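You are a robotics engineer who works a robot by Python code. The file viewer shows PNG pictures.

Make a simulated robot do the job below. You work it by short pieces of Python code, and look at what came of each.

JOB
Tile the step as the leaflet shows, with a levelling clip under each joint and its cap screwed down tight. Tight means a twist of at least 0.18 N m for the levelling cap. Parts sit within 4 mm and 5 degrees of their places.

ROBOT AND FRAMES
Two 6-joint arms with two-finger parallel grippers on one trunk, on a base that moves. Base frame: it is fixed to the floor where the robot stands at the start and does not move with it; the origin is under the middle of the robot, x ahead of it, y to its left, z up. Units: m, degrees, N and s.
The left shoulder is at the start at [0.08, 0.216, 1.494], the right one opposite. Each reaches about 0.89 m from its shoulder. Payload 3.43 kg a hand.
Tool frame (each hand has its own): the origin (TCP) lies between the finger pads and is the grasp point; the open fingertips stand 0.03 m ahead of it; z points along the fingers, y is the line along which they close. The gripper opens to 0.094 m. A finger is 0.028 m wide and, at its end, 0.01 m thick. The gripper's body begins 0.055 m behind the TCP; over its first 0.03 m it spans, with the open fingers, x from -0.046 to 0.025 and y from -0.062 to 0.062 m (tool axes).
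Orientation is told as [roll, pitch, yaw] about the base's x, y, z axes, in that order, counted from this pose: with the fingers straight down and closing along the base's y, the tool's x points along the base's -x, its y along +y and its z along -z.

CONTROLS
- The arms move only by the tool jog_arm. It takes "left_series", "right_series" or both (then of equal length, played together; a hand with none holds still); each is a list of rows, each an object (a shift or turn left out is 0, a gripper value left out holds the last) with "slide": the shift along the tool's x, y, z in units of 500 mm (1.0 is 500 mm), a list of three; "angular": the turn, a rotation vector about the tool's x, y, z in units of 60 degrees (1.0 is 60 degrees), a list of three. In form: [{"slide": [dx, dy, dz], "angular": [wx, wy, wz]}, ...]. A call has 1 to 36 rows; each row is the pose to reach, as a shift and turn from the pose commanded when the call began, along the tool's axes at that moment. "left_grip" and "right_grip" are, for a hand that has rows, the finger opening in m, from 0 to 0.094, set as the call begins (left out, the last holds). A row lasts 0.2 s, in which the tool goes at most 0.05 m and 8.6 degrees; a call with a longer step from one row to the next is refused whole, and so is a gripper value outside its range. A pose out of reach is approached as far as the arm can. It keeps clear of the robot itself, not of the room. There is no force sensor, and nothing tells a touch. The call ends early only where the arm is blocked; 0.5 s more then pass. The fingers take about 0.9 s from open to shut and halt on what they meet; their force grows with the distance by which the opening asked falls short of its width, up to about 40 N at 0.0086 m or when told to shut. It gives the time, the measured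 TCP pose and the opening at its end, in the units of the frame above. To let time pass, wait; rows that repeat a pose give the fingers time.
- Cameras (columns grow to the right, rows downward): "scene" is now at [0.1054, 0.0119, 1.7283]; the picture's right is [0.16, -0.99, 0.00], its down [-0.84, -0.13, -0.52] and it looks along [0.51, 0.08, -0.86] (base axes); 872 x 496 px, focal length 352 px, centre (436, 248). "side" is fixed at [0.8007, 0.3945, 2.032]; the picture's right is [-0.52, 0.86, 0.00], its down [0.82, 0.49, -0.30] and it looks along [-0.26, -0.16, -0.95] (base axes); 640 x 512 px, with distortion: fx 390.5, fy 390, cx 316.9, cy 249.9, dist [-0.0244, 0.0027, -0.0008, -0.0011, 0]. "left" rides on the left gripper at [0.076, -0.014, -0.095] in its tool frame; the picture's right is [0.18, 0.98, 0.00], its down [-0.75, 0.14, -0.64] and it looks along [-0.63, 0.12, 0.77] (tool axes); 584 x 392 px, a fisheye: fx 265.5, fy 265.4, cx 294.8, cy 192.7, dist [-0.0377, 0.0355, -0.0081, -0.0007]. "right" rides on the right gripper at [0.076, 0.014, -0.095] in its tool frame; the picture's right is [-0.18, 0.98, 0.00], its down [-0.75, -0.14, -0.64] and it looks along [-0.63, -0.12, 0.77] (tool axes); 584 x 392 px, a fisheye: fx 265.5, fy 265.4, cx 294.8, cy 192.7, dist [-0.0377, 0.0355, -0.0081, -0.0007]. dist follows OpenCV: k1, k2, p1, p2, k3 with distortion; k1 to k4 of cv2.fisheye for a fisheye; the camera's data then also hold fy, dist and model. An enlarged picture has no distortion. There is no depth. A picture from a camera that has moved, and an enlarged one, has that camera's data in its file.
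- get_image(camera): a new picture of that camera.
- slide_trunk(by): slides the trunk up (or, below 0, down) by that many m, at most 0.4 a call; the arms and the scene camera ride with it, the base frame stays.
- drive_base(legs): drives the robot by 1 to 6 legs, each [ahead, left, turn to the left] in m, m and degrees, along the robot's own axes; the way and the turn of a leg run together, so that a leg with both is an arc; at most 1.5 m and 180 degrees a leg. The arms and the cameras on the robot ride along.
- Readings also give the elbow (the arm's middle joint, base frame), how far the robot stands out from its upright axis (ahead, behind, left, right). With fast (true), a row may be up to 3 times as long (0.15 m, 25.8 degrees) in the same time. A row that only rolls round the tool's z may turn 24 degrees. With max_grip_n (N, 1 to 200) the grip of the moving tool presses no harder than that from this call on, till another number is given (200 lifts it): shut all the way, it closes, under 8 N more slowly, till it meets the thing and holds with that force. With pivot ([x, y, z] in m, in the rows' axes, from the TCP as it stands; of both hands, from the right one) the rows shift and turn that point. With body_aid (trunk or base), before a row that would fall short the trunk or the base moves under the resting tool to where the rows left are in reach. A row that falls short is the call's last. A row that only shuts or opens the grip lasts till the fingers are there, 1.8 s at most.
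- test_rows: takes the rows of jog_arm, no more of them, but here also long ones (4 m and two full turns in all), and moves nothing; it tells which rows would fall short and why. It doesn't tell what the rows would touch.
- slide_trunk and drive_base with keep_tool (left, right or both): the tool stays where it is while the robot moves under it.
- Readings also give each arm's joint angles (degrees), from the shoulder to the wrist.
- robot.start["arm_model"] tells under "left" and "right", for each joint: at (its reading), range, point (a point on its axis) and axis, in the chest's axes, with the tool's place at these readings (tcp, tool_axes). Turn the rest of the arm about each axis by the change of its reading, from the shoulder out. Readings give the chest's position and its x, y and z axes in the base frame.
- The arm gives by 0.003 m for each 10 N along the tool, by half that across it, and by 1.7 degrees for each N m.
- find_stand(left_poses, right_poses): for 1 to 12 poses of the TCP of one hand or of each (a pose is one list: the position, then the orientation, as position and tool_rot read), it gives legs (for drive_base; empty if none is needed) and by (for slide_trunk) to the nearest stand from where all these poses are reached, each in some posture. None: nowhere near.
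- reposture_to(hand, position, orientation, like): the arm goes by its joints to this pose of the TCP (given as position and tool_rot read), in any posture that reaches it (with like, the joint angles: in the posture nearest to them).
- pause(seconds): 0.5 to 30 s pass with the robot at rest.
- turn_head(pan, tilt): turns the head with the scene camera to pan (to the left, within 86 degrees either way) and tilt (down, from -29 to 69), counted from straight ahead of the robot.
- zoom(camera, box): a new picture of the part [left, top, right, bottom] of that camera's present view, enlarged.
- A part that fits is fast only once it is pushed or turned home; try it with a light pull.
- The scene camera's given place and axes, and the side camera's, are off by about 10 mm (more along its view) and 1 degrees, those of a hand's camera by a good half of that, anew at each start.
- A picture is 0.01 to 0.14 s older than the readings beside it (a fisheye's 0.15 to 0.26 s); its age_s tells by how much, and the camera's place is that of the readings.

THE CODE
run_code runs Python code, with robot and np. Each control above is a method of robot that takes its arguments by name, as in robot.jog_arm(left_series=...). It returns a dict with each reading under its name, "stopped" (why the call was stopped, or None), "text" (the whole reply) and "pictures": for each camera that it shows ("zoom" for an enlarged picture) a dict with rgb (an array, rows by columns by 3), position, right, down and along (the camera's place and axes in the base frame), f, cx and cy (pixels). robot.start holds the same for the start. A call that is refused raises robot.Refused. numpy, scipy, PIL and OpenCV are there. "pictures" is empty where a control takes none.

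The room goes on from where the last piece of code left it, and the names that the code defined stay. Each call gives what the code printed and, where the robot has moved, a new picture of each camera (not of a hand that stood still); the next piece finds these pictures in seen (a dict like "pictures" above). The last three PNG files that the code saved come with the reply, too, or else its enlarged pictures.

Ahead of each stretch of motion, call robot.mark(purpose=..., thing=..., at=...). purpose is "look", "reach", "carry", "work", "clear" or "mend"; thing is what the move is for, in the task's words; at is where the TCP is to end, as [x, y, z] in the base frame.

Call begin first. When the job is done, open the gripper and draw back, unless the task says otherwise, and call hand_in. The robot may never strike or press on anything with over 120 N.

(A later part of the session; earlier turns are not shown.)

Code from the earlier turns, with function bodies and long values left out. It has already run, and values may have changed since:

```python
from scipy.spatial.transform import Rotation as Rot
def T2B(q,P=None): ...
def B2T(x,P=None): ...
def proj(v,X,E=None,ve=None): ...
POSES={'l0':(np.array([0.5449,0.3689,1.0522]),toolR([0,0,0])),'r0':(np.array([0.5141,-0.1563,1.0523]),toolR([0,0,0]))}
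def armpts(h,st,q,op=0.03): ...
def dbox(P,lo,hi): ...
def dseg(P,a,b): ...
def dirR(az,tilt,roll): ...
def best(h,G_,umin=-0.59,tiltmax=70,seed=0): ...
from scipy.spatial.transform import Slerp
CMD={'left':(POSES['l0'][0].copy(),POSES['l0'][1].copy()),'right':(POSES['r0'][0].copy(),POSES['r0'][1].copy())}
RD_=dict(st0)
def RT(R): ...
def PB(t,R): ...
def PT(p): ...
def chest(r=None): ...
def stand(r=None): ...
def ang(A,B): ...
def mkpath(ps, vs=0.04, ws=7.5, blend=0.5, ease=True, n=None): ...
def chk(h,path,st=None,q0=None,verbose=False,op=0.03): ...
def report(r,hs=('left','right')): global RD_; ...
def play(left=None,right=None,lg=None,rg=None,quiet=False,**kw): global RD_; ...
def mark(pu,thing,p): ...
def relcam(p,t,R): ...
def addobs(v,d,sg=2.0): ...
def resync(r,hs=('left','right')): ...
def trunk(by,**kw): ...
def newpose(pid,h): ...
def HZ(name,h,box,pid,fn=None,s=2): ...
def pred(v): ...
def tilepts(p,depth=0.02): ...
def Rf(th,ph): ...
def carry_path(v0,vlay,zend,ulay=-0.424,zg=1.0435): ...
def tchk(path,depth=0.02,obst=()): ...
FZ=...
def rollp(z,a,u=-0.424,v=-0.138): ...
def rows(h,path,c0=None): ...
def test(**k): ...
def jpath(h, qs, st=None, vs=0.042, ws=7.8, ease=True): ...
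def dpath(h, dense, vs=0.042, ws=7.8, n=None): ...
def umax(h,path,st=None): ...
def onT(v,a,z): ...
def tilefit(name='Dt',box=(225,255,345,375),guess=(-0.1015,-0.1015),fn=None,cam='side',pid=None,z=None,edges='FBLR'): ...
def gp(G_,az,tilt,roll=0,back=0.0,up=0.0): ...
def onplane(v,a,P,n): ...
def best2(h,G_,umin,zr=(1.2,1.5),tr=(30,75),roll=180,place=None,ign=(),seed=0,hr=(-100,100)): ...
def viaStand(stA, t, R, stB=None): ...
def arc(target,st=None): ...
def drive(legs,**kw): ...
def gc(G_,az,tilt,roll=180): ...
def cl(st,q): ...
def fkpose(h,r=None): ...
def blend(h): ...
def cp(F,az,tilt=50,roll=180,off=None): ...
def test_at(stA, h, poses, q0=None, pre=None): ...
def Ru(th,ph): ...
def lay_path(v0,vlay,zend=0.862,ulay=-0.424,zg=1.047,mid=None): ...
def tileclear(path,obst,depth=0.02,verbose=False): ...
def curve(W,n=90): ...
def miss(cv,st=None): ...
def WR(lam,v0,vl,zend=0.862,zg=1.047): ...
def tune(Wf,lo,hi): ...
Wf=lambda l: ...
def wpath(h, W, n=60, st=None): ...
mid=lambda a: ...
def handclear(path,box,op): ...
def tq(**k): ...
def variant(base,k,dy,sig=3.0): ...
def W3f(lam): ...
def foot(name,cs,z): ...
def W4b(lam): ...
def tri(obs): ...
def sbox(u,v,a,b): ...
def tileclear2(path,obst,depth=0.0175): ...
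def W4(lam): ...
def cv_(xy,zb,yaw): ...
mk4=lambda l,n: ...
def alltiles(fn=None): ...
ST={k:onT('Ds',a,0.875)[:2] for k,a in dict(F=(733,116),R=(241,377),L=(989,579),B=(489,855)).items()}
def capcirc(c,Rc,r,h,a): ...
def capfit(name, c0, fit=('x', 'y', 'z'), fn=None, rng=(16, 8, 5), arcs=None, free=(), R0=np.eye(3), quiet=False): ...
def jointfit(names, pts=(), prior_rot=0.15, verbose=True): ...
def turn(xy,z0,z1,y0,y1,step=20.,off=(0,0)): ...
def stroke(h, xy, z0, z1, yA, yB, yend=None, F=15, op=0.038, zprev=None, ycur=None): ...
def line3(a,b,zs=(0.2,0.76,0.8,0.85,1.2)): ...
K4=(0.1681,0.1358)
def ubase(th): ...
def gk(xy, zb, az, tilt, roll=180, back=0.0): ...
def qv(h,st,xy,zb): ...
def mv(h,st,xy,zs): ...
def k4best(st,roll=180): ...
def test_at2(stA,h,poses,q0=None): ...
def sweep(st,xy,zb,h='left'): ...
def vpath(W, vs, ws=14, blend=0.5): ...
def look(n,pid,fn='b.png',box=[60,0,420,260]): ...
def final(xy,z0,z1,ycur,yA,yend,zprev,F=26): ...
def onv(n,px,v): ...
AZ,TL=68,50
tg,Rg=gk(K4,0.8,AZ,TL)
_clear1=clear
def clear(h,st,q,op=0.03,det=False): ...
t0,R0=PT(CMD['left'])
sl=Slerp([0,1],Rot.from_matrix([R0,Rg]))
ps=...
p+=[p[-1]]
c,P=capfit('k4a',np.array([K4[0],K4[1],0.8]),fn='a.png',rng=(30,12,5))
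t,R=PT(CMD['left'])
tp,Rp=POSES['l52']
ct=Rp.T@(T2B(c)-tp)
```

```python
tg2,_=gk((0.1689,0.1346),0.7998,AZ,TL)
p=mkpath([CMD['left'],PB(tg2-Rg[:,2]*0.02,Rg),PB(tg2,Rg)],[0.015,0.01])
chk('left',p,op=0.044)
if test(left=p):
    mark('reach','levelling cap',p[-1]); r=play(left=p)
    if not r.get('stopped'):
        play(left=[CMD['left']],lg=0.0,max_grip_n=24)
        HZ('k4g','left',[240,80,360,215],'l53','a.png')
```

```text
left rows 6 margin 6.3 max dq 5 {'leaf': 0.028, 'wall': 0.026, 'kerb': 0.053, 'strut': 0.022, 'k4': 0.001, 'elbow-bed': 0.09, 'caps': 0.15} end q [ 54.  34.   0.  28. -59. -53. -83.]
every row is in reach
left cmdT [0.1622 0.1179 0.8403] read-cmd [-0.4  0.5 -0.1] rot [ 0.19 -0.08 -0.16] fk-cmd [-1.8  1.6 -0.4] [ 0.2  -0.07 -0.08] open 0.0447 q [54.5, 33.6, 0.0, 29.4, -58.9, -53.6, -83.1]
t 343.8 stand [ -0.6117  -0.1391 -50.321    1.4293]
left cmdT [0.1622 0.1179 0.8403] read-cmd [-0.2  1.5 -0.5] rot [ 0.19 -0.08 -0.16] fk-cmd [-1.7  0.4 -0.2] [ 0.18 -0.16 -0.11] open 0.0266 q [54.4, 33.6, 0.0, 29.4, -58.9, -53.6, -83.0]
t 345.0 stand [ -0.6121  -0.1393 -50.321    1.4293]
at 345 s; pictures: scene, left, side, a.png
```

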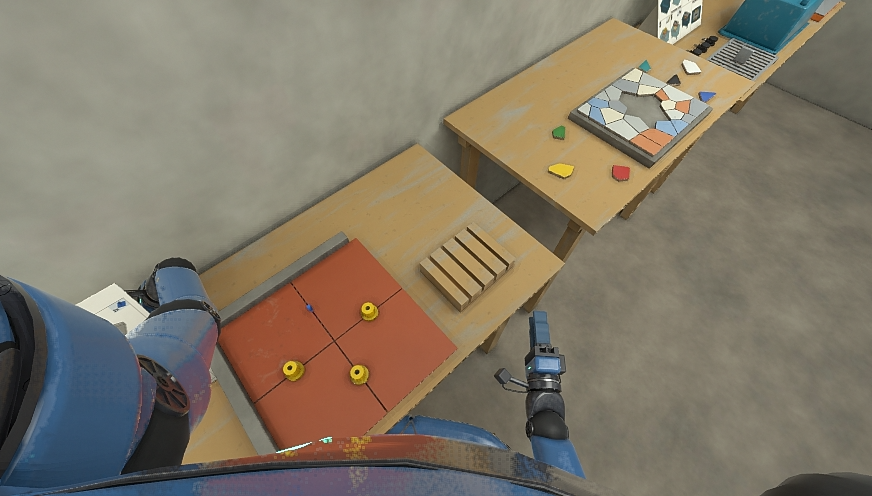

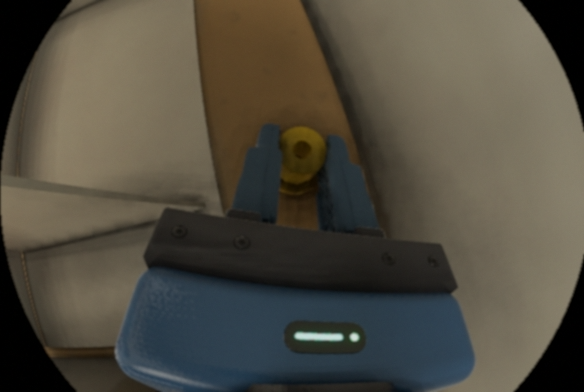

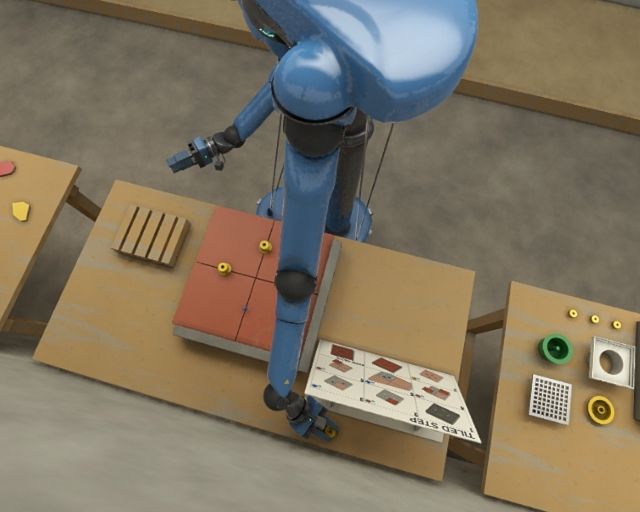

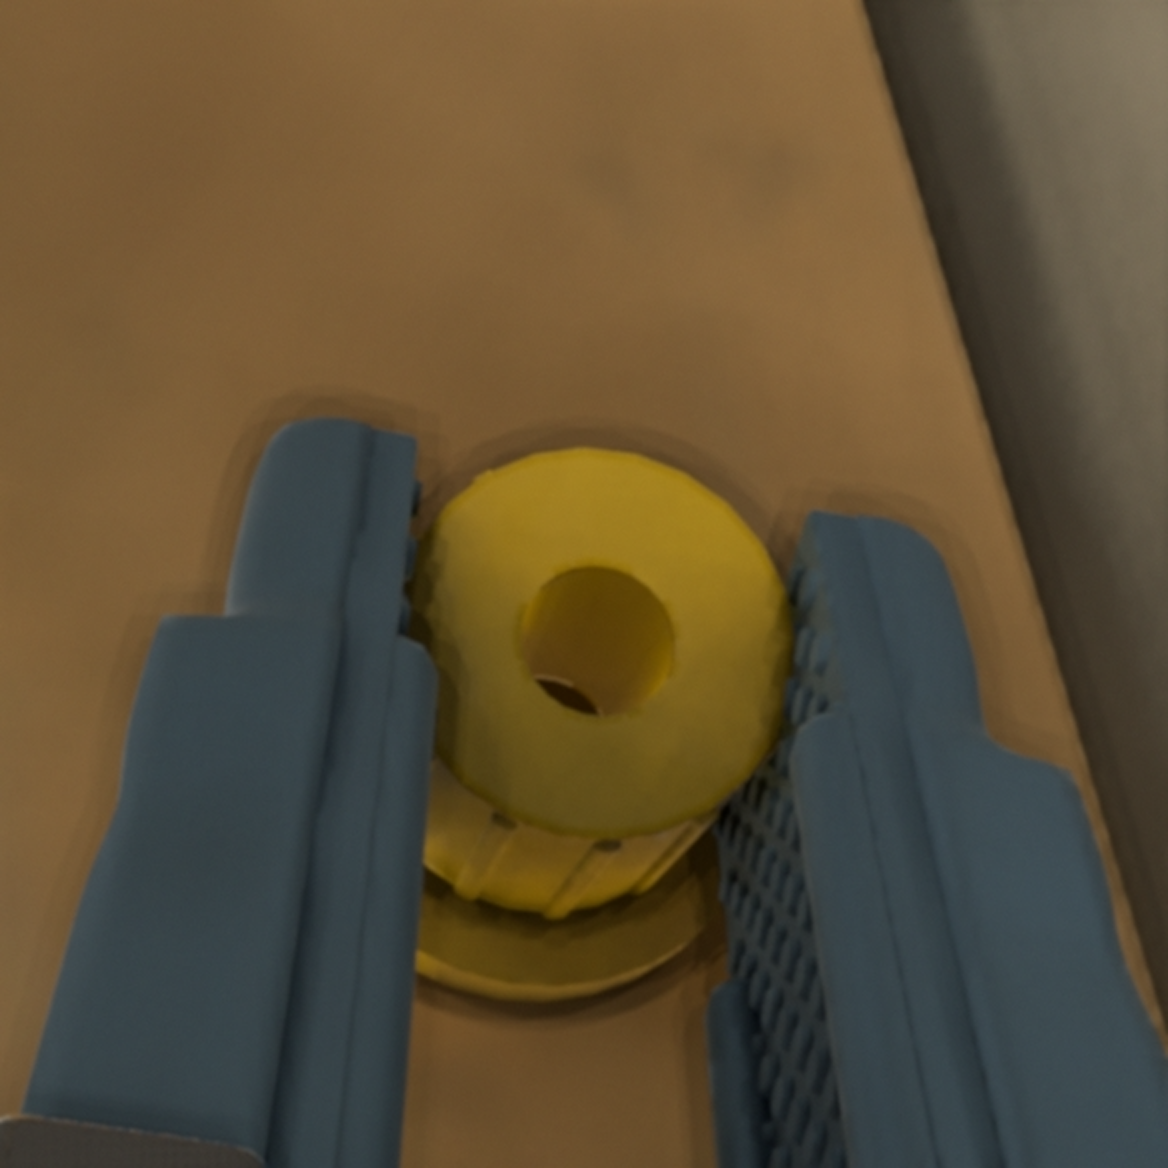

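```python
ARC4=[('rk','H',-45,45),('rk','H',120,240),('rh','H',-180,180),('rf','hf',-35,25)]
c,P=capfit('k4g',onT('k4g',(598,640),0.834)-[0,0,0.034],fn='a.png',rng=(30,12,5),arcs=ARC4)
c,P=capfit('k4g',c,fit=('x','y','z','a','b'),fn='a.png',rng=(8,5),arcs=ARC4)
t,R=PT(CMD['left']); print('expected in tool',(R.T@(np.array([0.1689,0.1346,0.7998])-t)*1000).round(2))
AB=40
th,Rh=gk(ST['B'],0.884,AB,TL)
sl=Slerp([0,1],Rot.from_matrix([Rg,Rh]))
ps=[CMD['left'],PB(tg2-Rg[:,2]*0.04,Rg),PB((0.148,0.03,0.882),Rg),PB((0.13,-0.06,0.925),sl(0.1).as_matrix()),PB((0.03,-0.15,0.94),sl(0.5).as_matrix()),PB(th+[0.012,0.008,0.01],Rh),PB(th,Rh)]
p=mkpath(ps,[0.018,0.03,0.04,0.042,0.04,0.012],ws=7.8); p+=[p[-1]]*2
chk('left',p,op=0.027,verbose=True); test(left=p)
off=Rg.T@(np.array([0.1689,0.1346,0.7998])-tg2)
print([ (PT(x)[0]+PT(x)[1]@off).round(3).tolist() for x in p])
```

```text
k4g {'x': 0.169, 'y': 0.1367, 'z': 0.7993} median res 0.52
  in tool frame [-19.18   0.01  40.24]
k4g {'x': 0.1688, 'y': 0.1369, 'z': 0.7994, 'a': 0.358, 'b': 0.4715} median res 0.68
  in tool frame [-19.09  -0.32  40.26]
expected in tool [-19.47  -0.    39.81]
[0.16  0.114 0.844] [ 54.  32.   0.  32. -57. -55. -85.]
[0.156 0.102 0.855] [ 53.  29.   0.  41. -55. -59. -89.]
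[0.151 0.088 0.865] [ 51.  26.   0.  48. -53. -63. -92.]
[0.149 0.062 0.873] [ 48.  25.   0.  51. -52. -66. -92.]
[0.148 0.033 0.882] [ 44.  24.   0.  54. -51. -70. -91.]
[ 0.142 -0.     0.896] [ 41.  23.   0.  59. -51. -75. -92.]
[ 0.135 -0.035  0.913] [ 36.  21.   0.  64. -50. -79. -93.]
[ 0.121 -0.067  0.926] [ 32.  19.   0.  70. -50. -83. -94.]
[ 0.092 -0.095  0.931] [ 28.  14.   0.  78. -50. -86. -96.]
[ 0.061 -0.122  0.935] [ 23.  10.   0.  85. -50. -89. -97.]
[ 0.03  -0.147  0.939] [ 18.   6.   0.  90. -50. -91. -97.]
[-0.004 -0.165  0.939] [ 13.   1.   0.  96. -50. -93. -97.]
[-0.04  -0.18   0.937] [  7.  -3.   0. 100. -50. -94. -96.]
[-0.076 -0.195  0.936] [  1.  -7.   0. 104. -50. -96. -94.]
[-0.104 -0.207  0.933] [ -5.  -9.   0. 105. -50. -98. -92.]
[-0.113 -0.213  0.927] [ -7.  -9.   0. 104. -50. -99. -90.]
[-0.115 -0.214  0.925] [ -7.  -9.   0. 104. -50. -99. -89.]
[-0.115 -0.214  0.925] [ -7.  -9.   0. 104. -50. -99. -89.]
[-0.115 -0.214  0.925] [ -7.  -9.   0. 104. -50. -99. -89.]
left rows 19 margin 10.5 max dq 9 {'leaf': 0.032, 'wall': 0.032, 'kerb': 0.038, 'strut': 0.025, 'k4': -0.005, 'elbow-bed': 0.091, 'caps': 0.057} end q [ -7.  -9.   0. 104. -50. -99. -89.]
every row is in reach
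[[0.167, 0.13, 0.804], [0.163, 0.119, 0.814], [0.158, 0.104, 0.825], [0.156, 0.079, 0.833], [0.154, 0.05, 0.841], [0.149, 0.016, 0.856], [0.142, -0.018, 0.872], [0.129, -0.051, 0.885], [0.1, -0.079, 0.89], [0.071, -0.107, 0.895], [0.041, -0.133, 0.899], [0.007, -0.151, 0.898], [-0.028, -0.167, 0.897], [-0.063, -0.183, 0.895], [-0.09, -0.196, 0.892], [-0.099, -0.201, 0.886], [-0.102, -0.203, 0.884], [-0.102, -0.203, 0.884], [-0.102, -0.203, 0.884]]
at 345 s; pictures: scene, side, a.png
```

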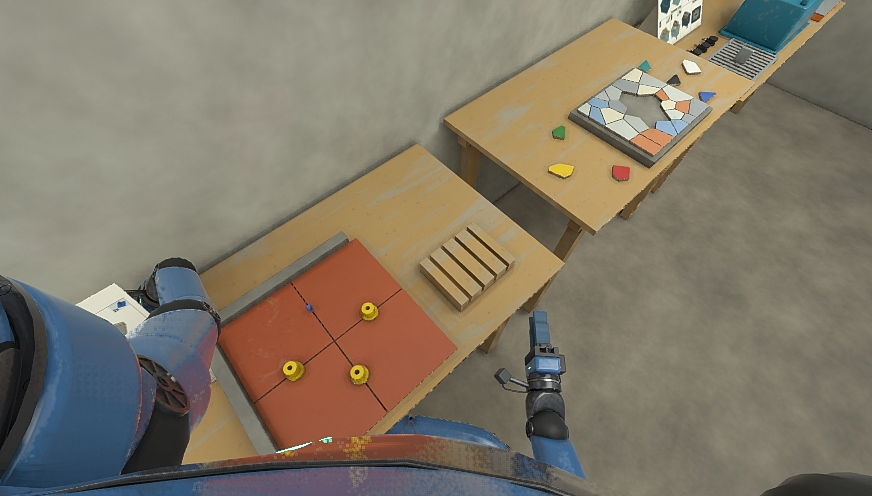

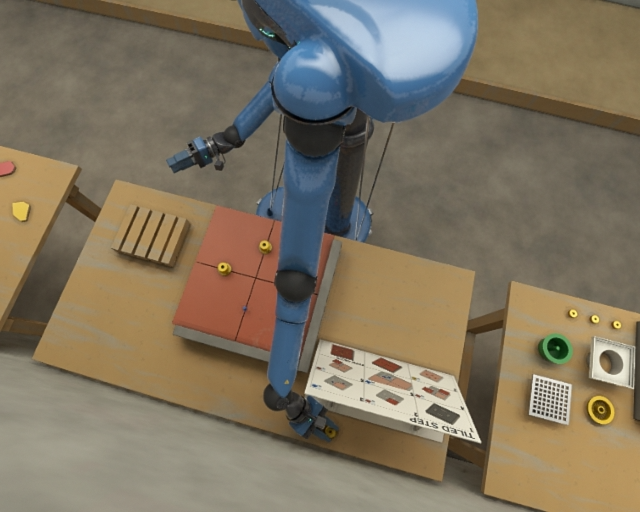

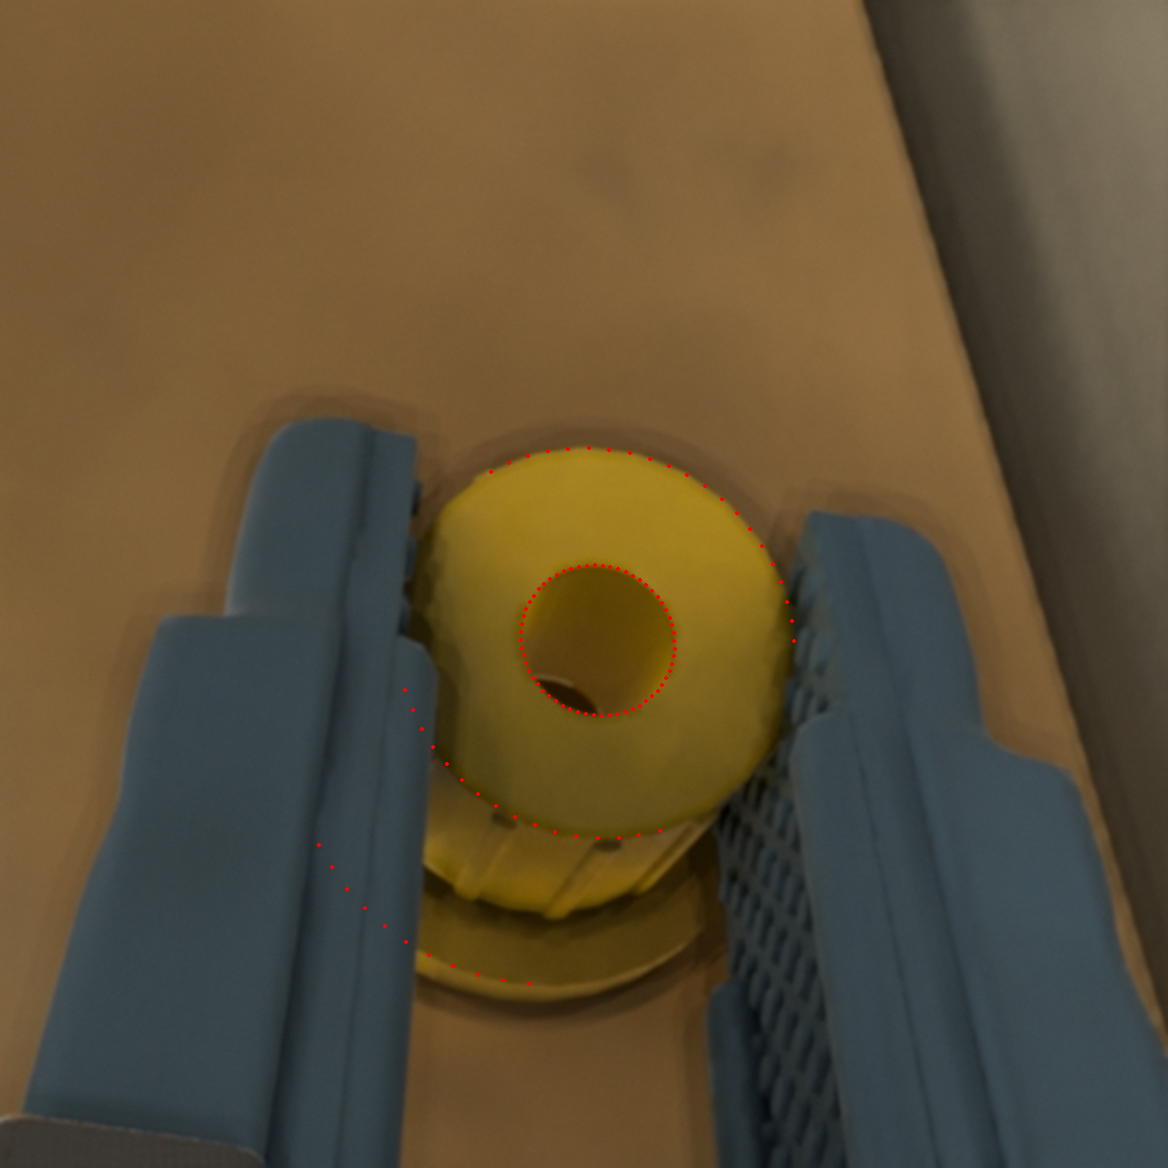

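```python
mark('carry','levelling cap',p[-1]); play(left=p)
HZ('k4s','left',[240,80,360,215],'l54','b.png'); HZ('k4sw','left',[130,10,470,260],'l54','a.png')
```

```text
left cmdT [-0.1154 -0.2145  0.9245] read-cmd [0.7 1.5 2.1] rot [-0.19  0.23  0.14] fk-cmd [0.5 1.  2.3] [-0.09  0.17  0.29] open 0.0266 q [-7.1, -9.1, 0.0, 104.5, -50.1, -99.4, -89.2]
t 348.9 stand [ -0.6121  -0.1392 -50.321    1.4293]
at 349 s; pictures: scene, left, side, b.png, a.png
```

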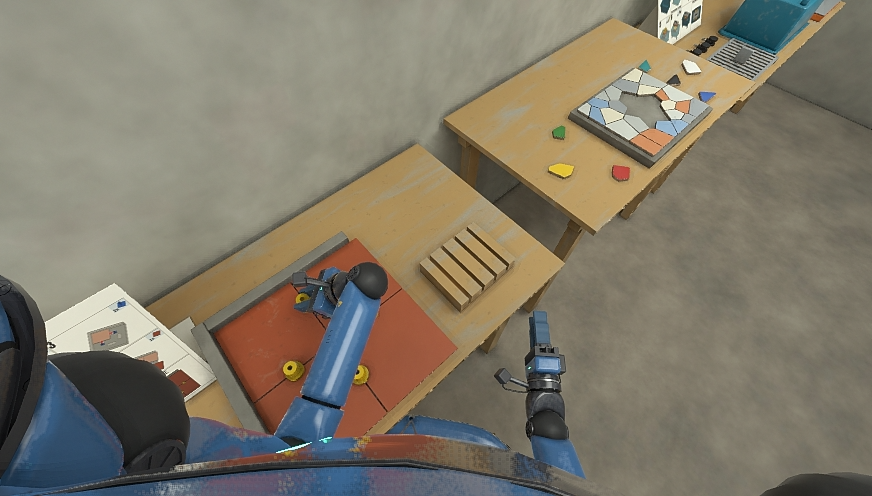

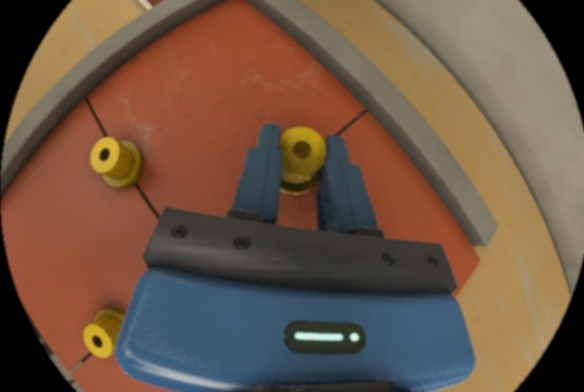

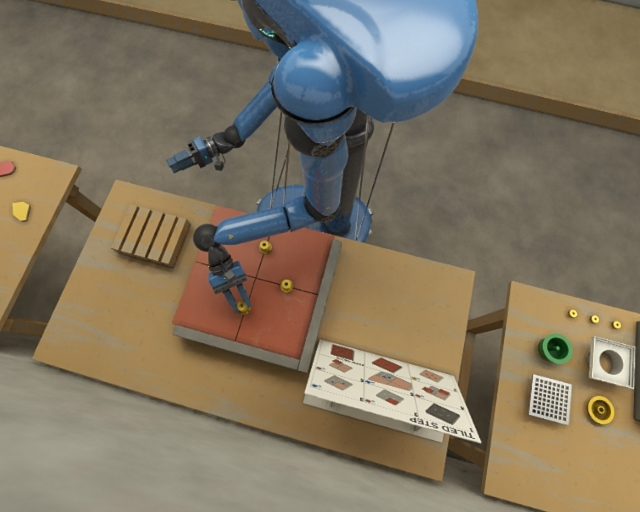

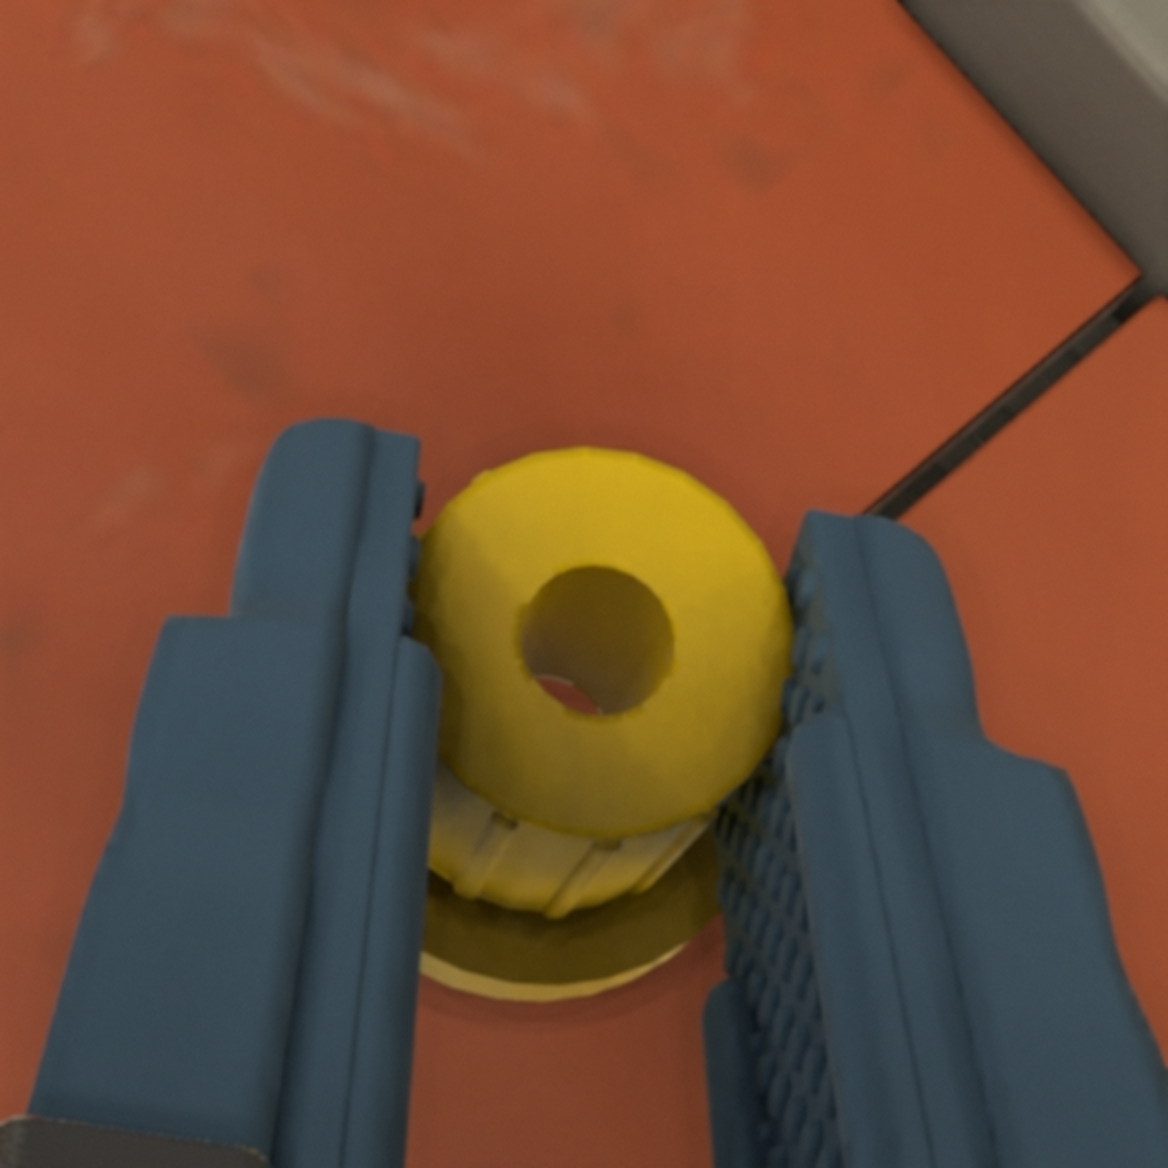

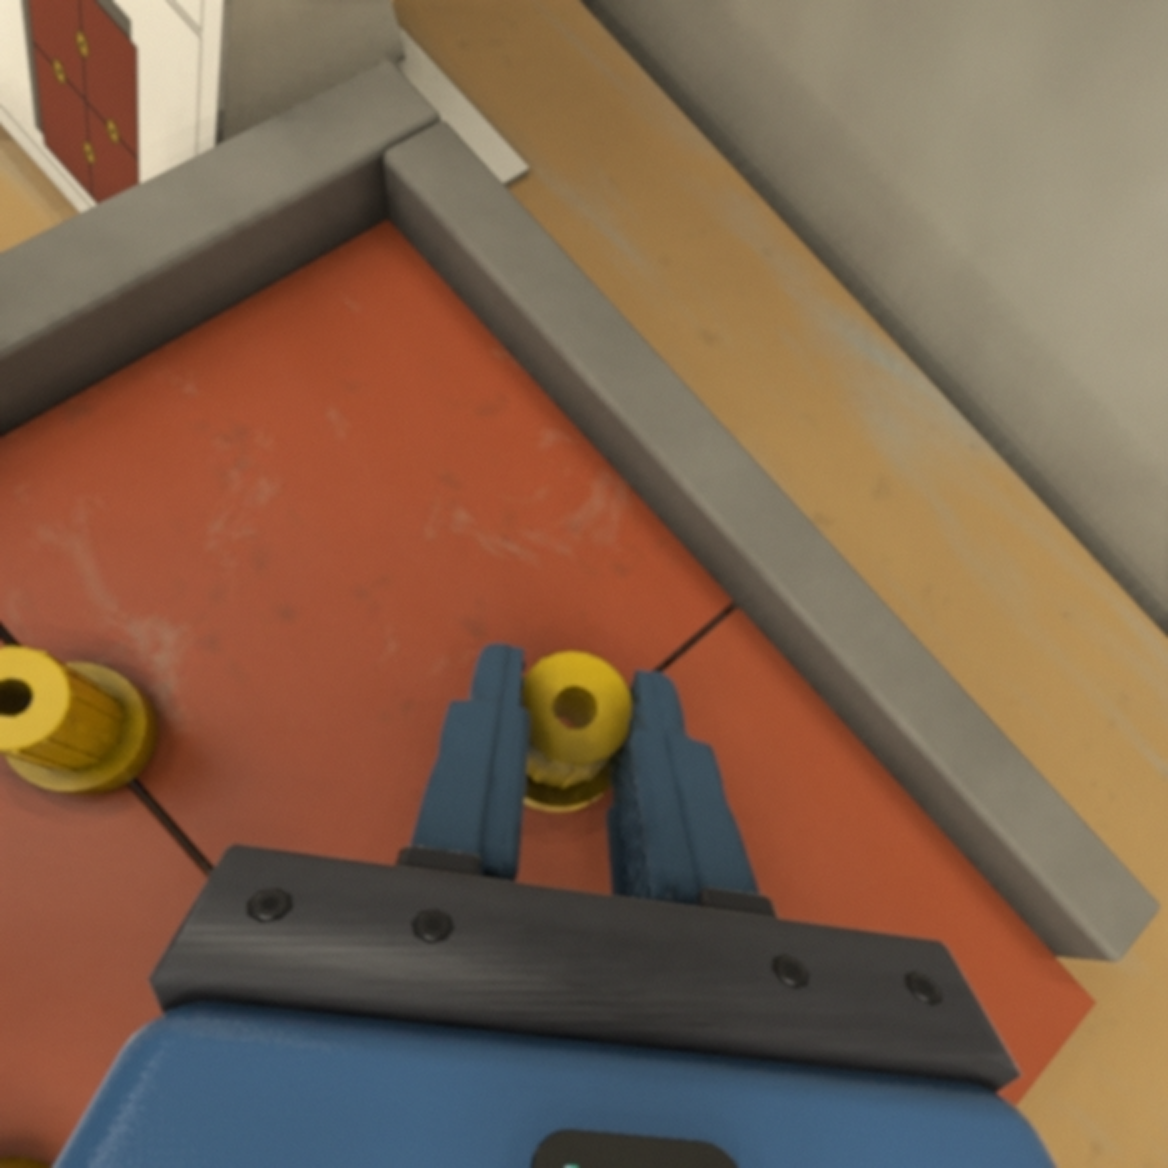

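```python
HZ('k4sx','left',[70,80,230,240],'l54')
offk=np.array([-0.01918,0.0,0.04024])
cor=jointfit(['k4sw','k4s','k4sx'],pts=[('k4sw',np.array([385,156.]),np.array([0,0,0.873]))][:0])
t,R=POSES['l54']; cb=cor(B2T(t+R@offk)); print('cap underside',cb.round(4),'top',cor(B2T(t+R@(offk+Rg.T@[0,0,0.034]))).round(4))
FZ('sz4','side',[212,266,302,338],'b.png')
print(proj('sz4',np.array([T2B(cb+[0,0,0.034]),T2B([*ST['B'],cb[2]+0.034])])))
```

```text
n 32 shift [ 0.18 -1.84 -0.19] rot [0.02 0.   0.25] res mm 0.06 true TCP [-0.1145 -0.2148  0.9264]
cap underside [-0.1006 -0.203   0.8858] top [-0.1005 -0.2029  0.9198]
[[419.5141 566.3024]
 [421.478  561.7303]]
at 349 s; pictures: b.png
```

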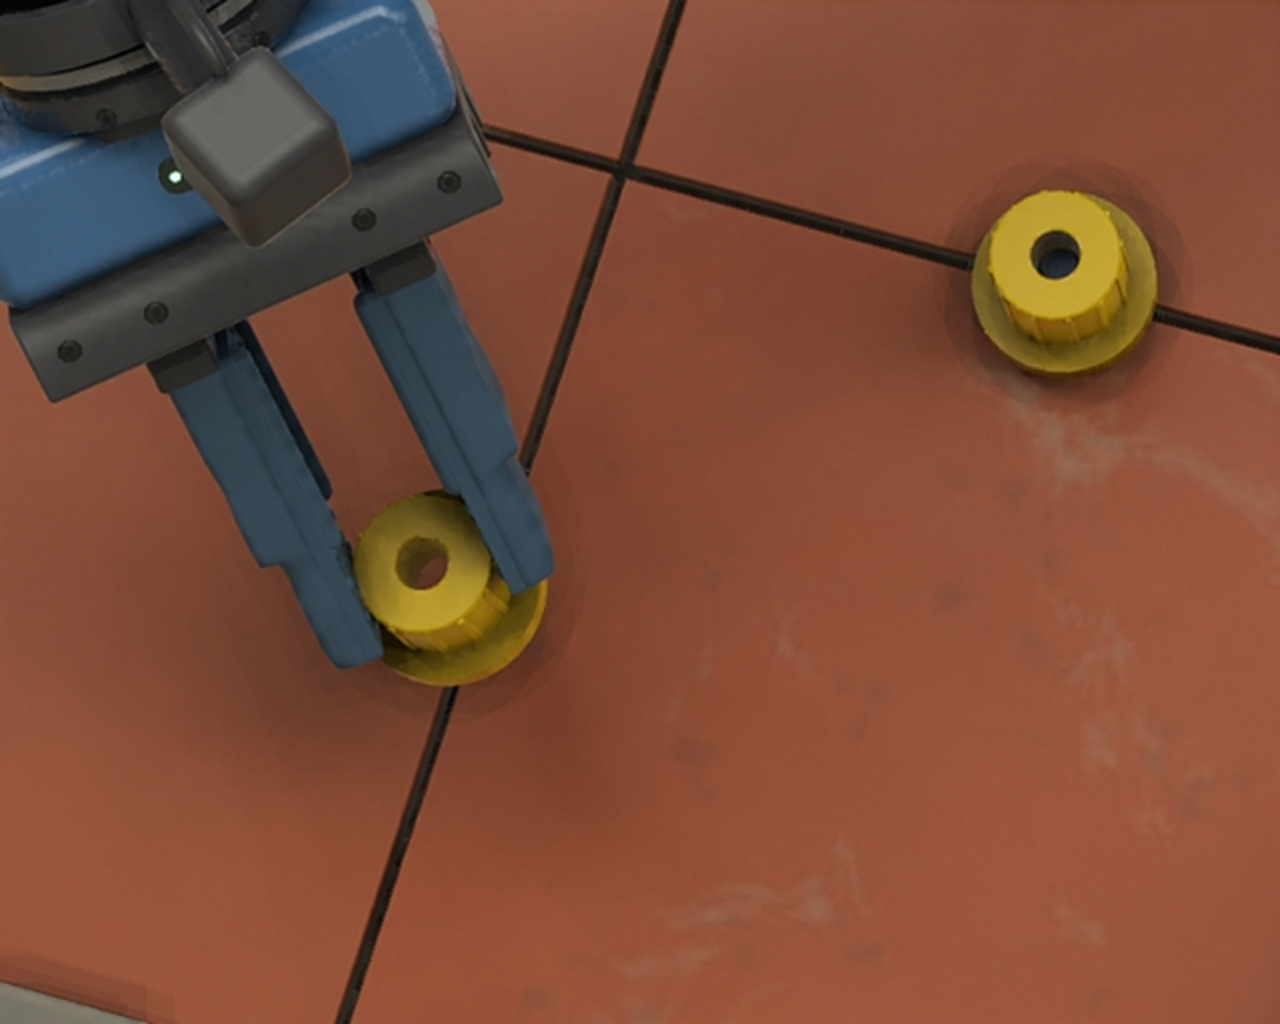

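```python
xyB=np.array([-0.1017,-0.2028])
def ck(zb,az): 
    R=dirR(az,TL,180); return PB(np.array([xyB[0],xyB[1],zb])-R@offk,R)
p=[ck(z,AB) for z in(0.879,0.873,0.868,0.8645,0.8635,0.8635,0.8635)]
mark('carry','levelling cap',p[-1]); play(left=p)
HZ('k4t','left',[240,80,360,215],'l55','a.png'); HZ('k4tw','left',[130,10,470,260],'l55'); HZ('k4tx','left',[50,80,220,250],'l55')
c,P=capfit('k4t',onT('k4t',(598,640),0.9007)-[0,0,0.034],fn='a.png',rng=(30,12,5),arcs=[('rk','H',-20,45),('rk','H',150,240),('rh','H',-180,180),('rf','hf',5,45)])
cor=jointfit(['k4tw','k4t','k4tx']); print(cor(c).round(4))
FZ('sz5','side',[212,266,302,338],'b.png')
```

```text
left cmdT [-0.1159 -0.2147  0.9041] read-cmd [-0.4  0.7  2.4] rot [-0.1  -0.08  0.29] fk-cmd [-0.7 -0.8  2.2] [-0.05  0.03  0.26] open 0.0266 q [-7.5, -9.0, 0.0, 100.6, -49.8, -97.2, -86.0]
t 350.4 stand [ -0.6121  -0.1407 -50.321    1.4296]
k4t {'x': -0.1022, 'y': -0.202, 'z': 0.8662} median res 0.5
  in tool frame [-18.98  -0.15  40.14]
n 37 shift [ 0.1  -1.37 -0.16] rot [0.02 0.   0.05] res mm 0.03 true TCP [-0.1162 -0.2154  0.9063]
[-0.1021 -0.2033  0.866 ]
at 350 s; pictures: scene, left, side, a.png, b.png
```

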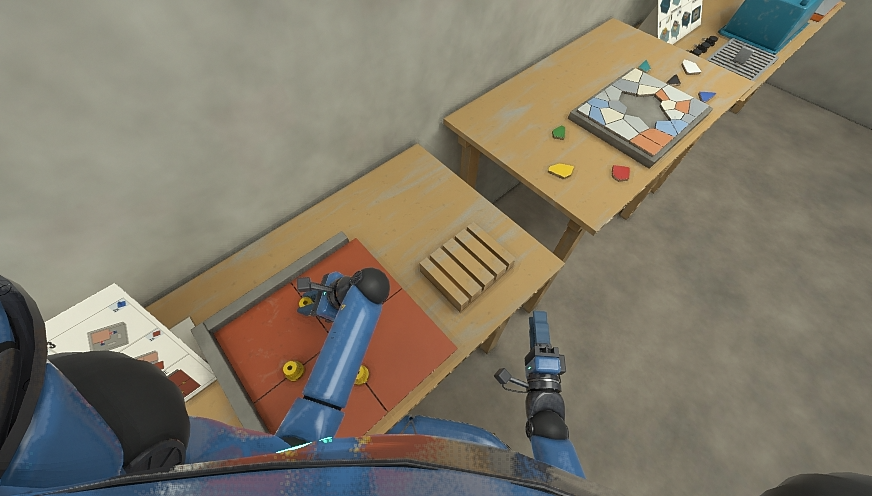

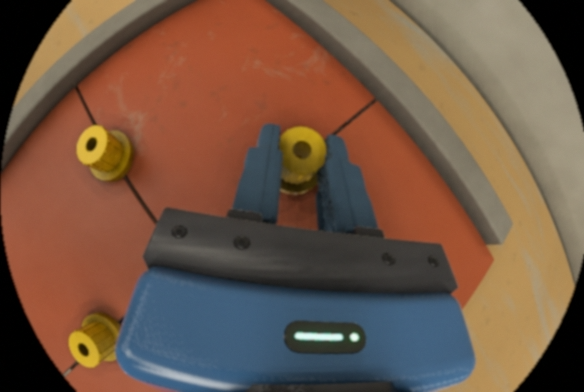

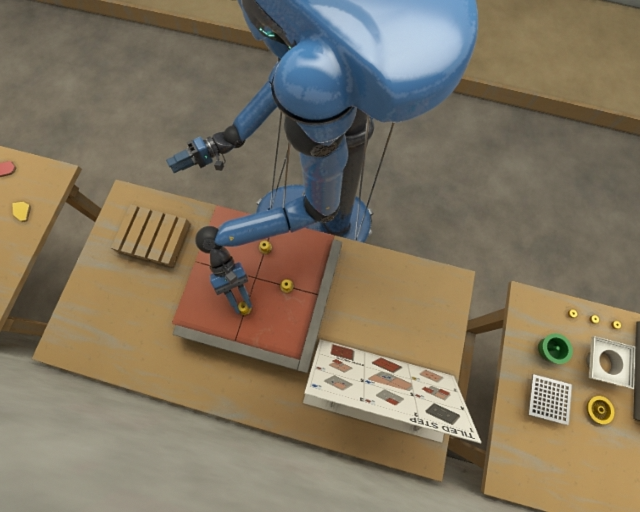

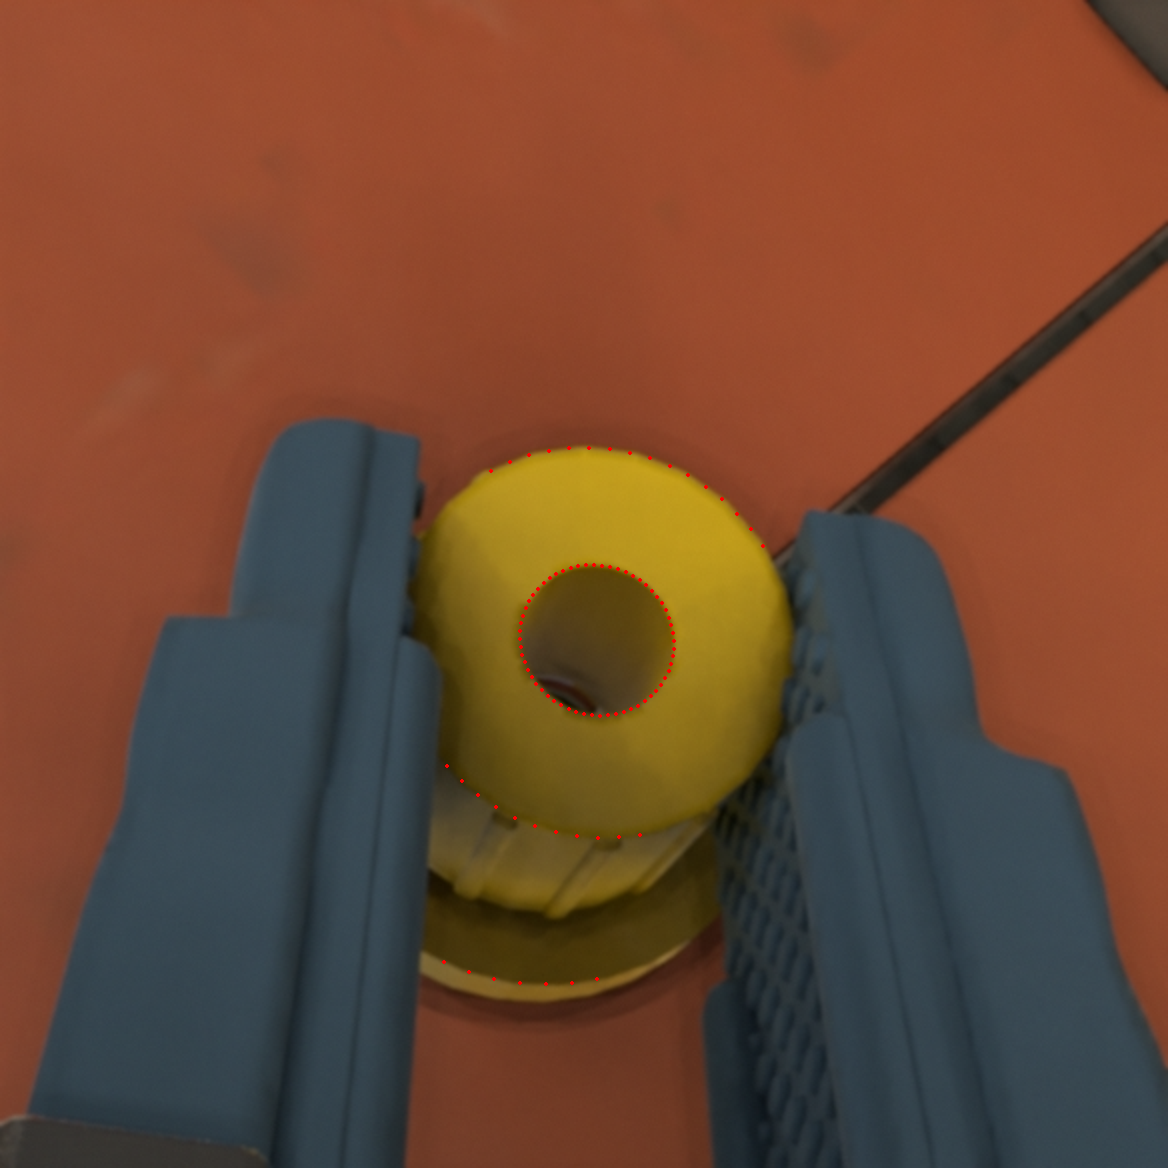

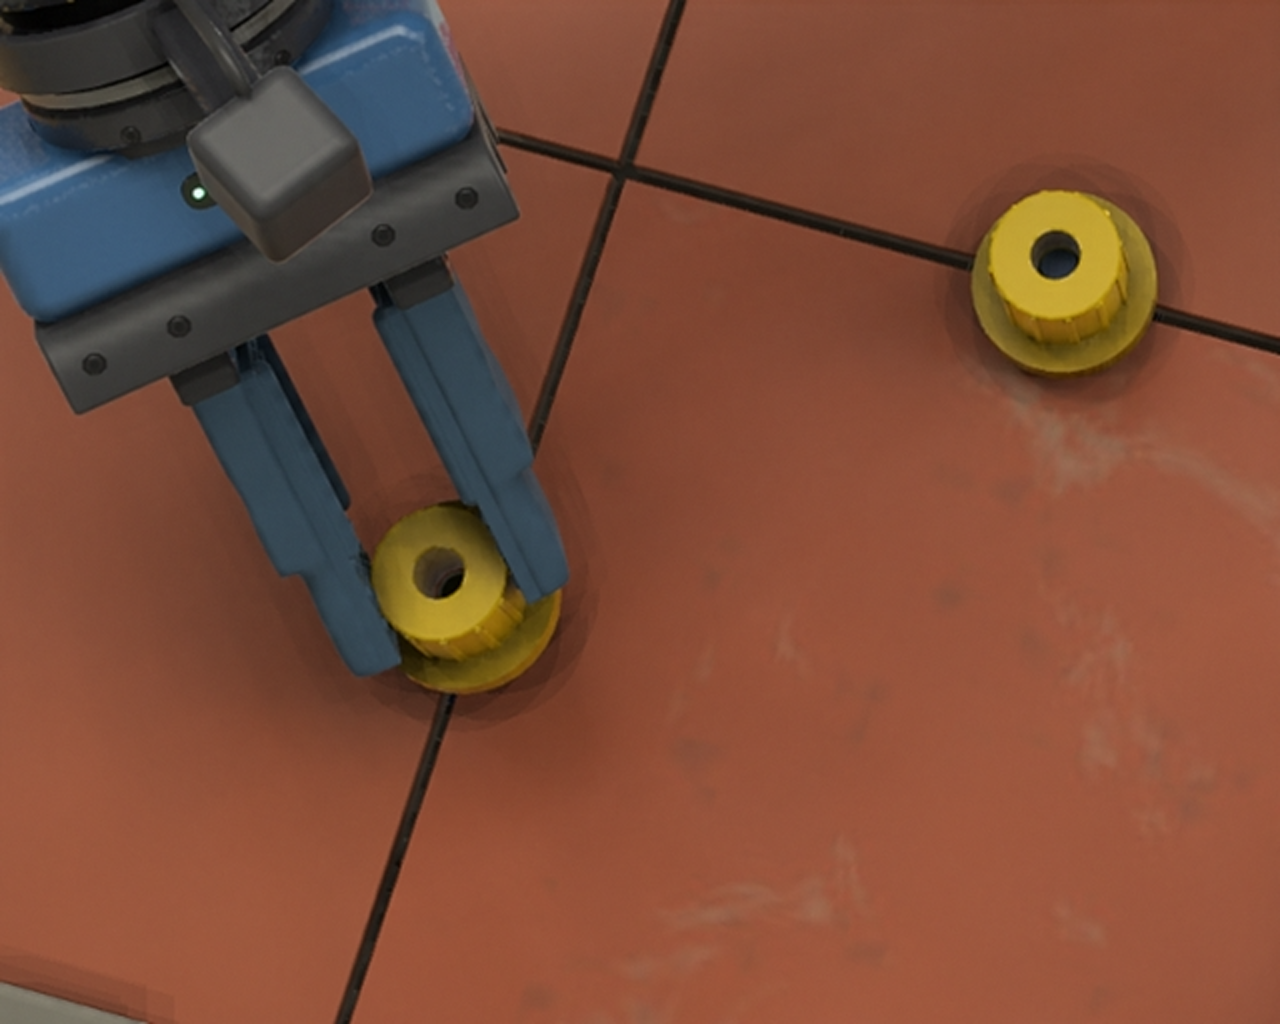

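```python
N=8; s=(1-np.cos(np.linspace(0,np.pi,N+1)[1:]))/2*0.55+np.linspace(0,1,N+1)[1:]*0.45
p=[ck(0.8632-0.0008*a,AB-50*a) for a in s]; p+=[p[-1]]*1
print(np.diff(np.r_[0,s*50]).round(1))
chk('left',p,op=0.027)
if test(left=p):
    mark('work','levelling cap',p[-1]); play(left=p)
    HZ('k4u','left',[240,80,360,215],'l56','a.png'); FZ('sz6','side',[212,266,302,338],'b.png')
```

```text
[3.9 5.8 7.3 8.1 8.1 7.3 5.8 3.9]
left rows 9 margin 21.3 max dq 9 {'leaf': 0.22, 'wall': 0.309, 'kerb': 0.083, 'strut': 0.325, 'k4': 0.395, 'elbow-bed': 0.112, 'caps': 0.042} end q [   9.  -30.    0.  116.  -35.  -45. -132.]
every row is in reach
left cmdT [-0.1199 -0.1996  0.903 ] read-cmd [-0.   0.8  1.5] rot [-0.18 -0.27  0.29] fk-cmd [-2.1  0.4  3. ] [-0.1  -0.23  0.33] open 0.0264 q [7.7, -30.4, 0.0, 115.9, -35.4, -46.1, -131.2]
t 352.4 stand [ -0.6138  -0.139  -50.321    1.4296]
at 352 s; pictures: scene, left, side, a.png, b.png
```

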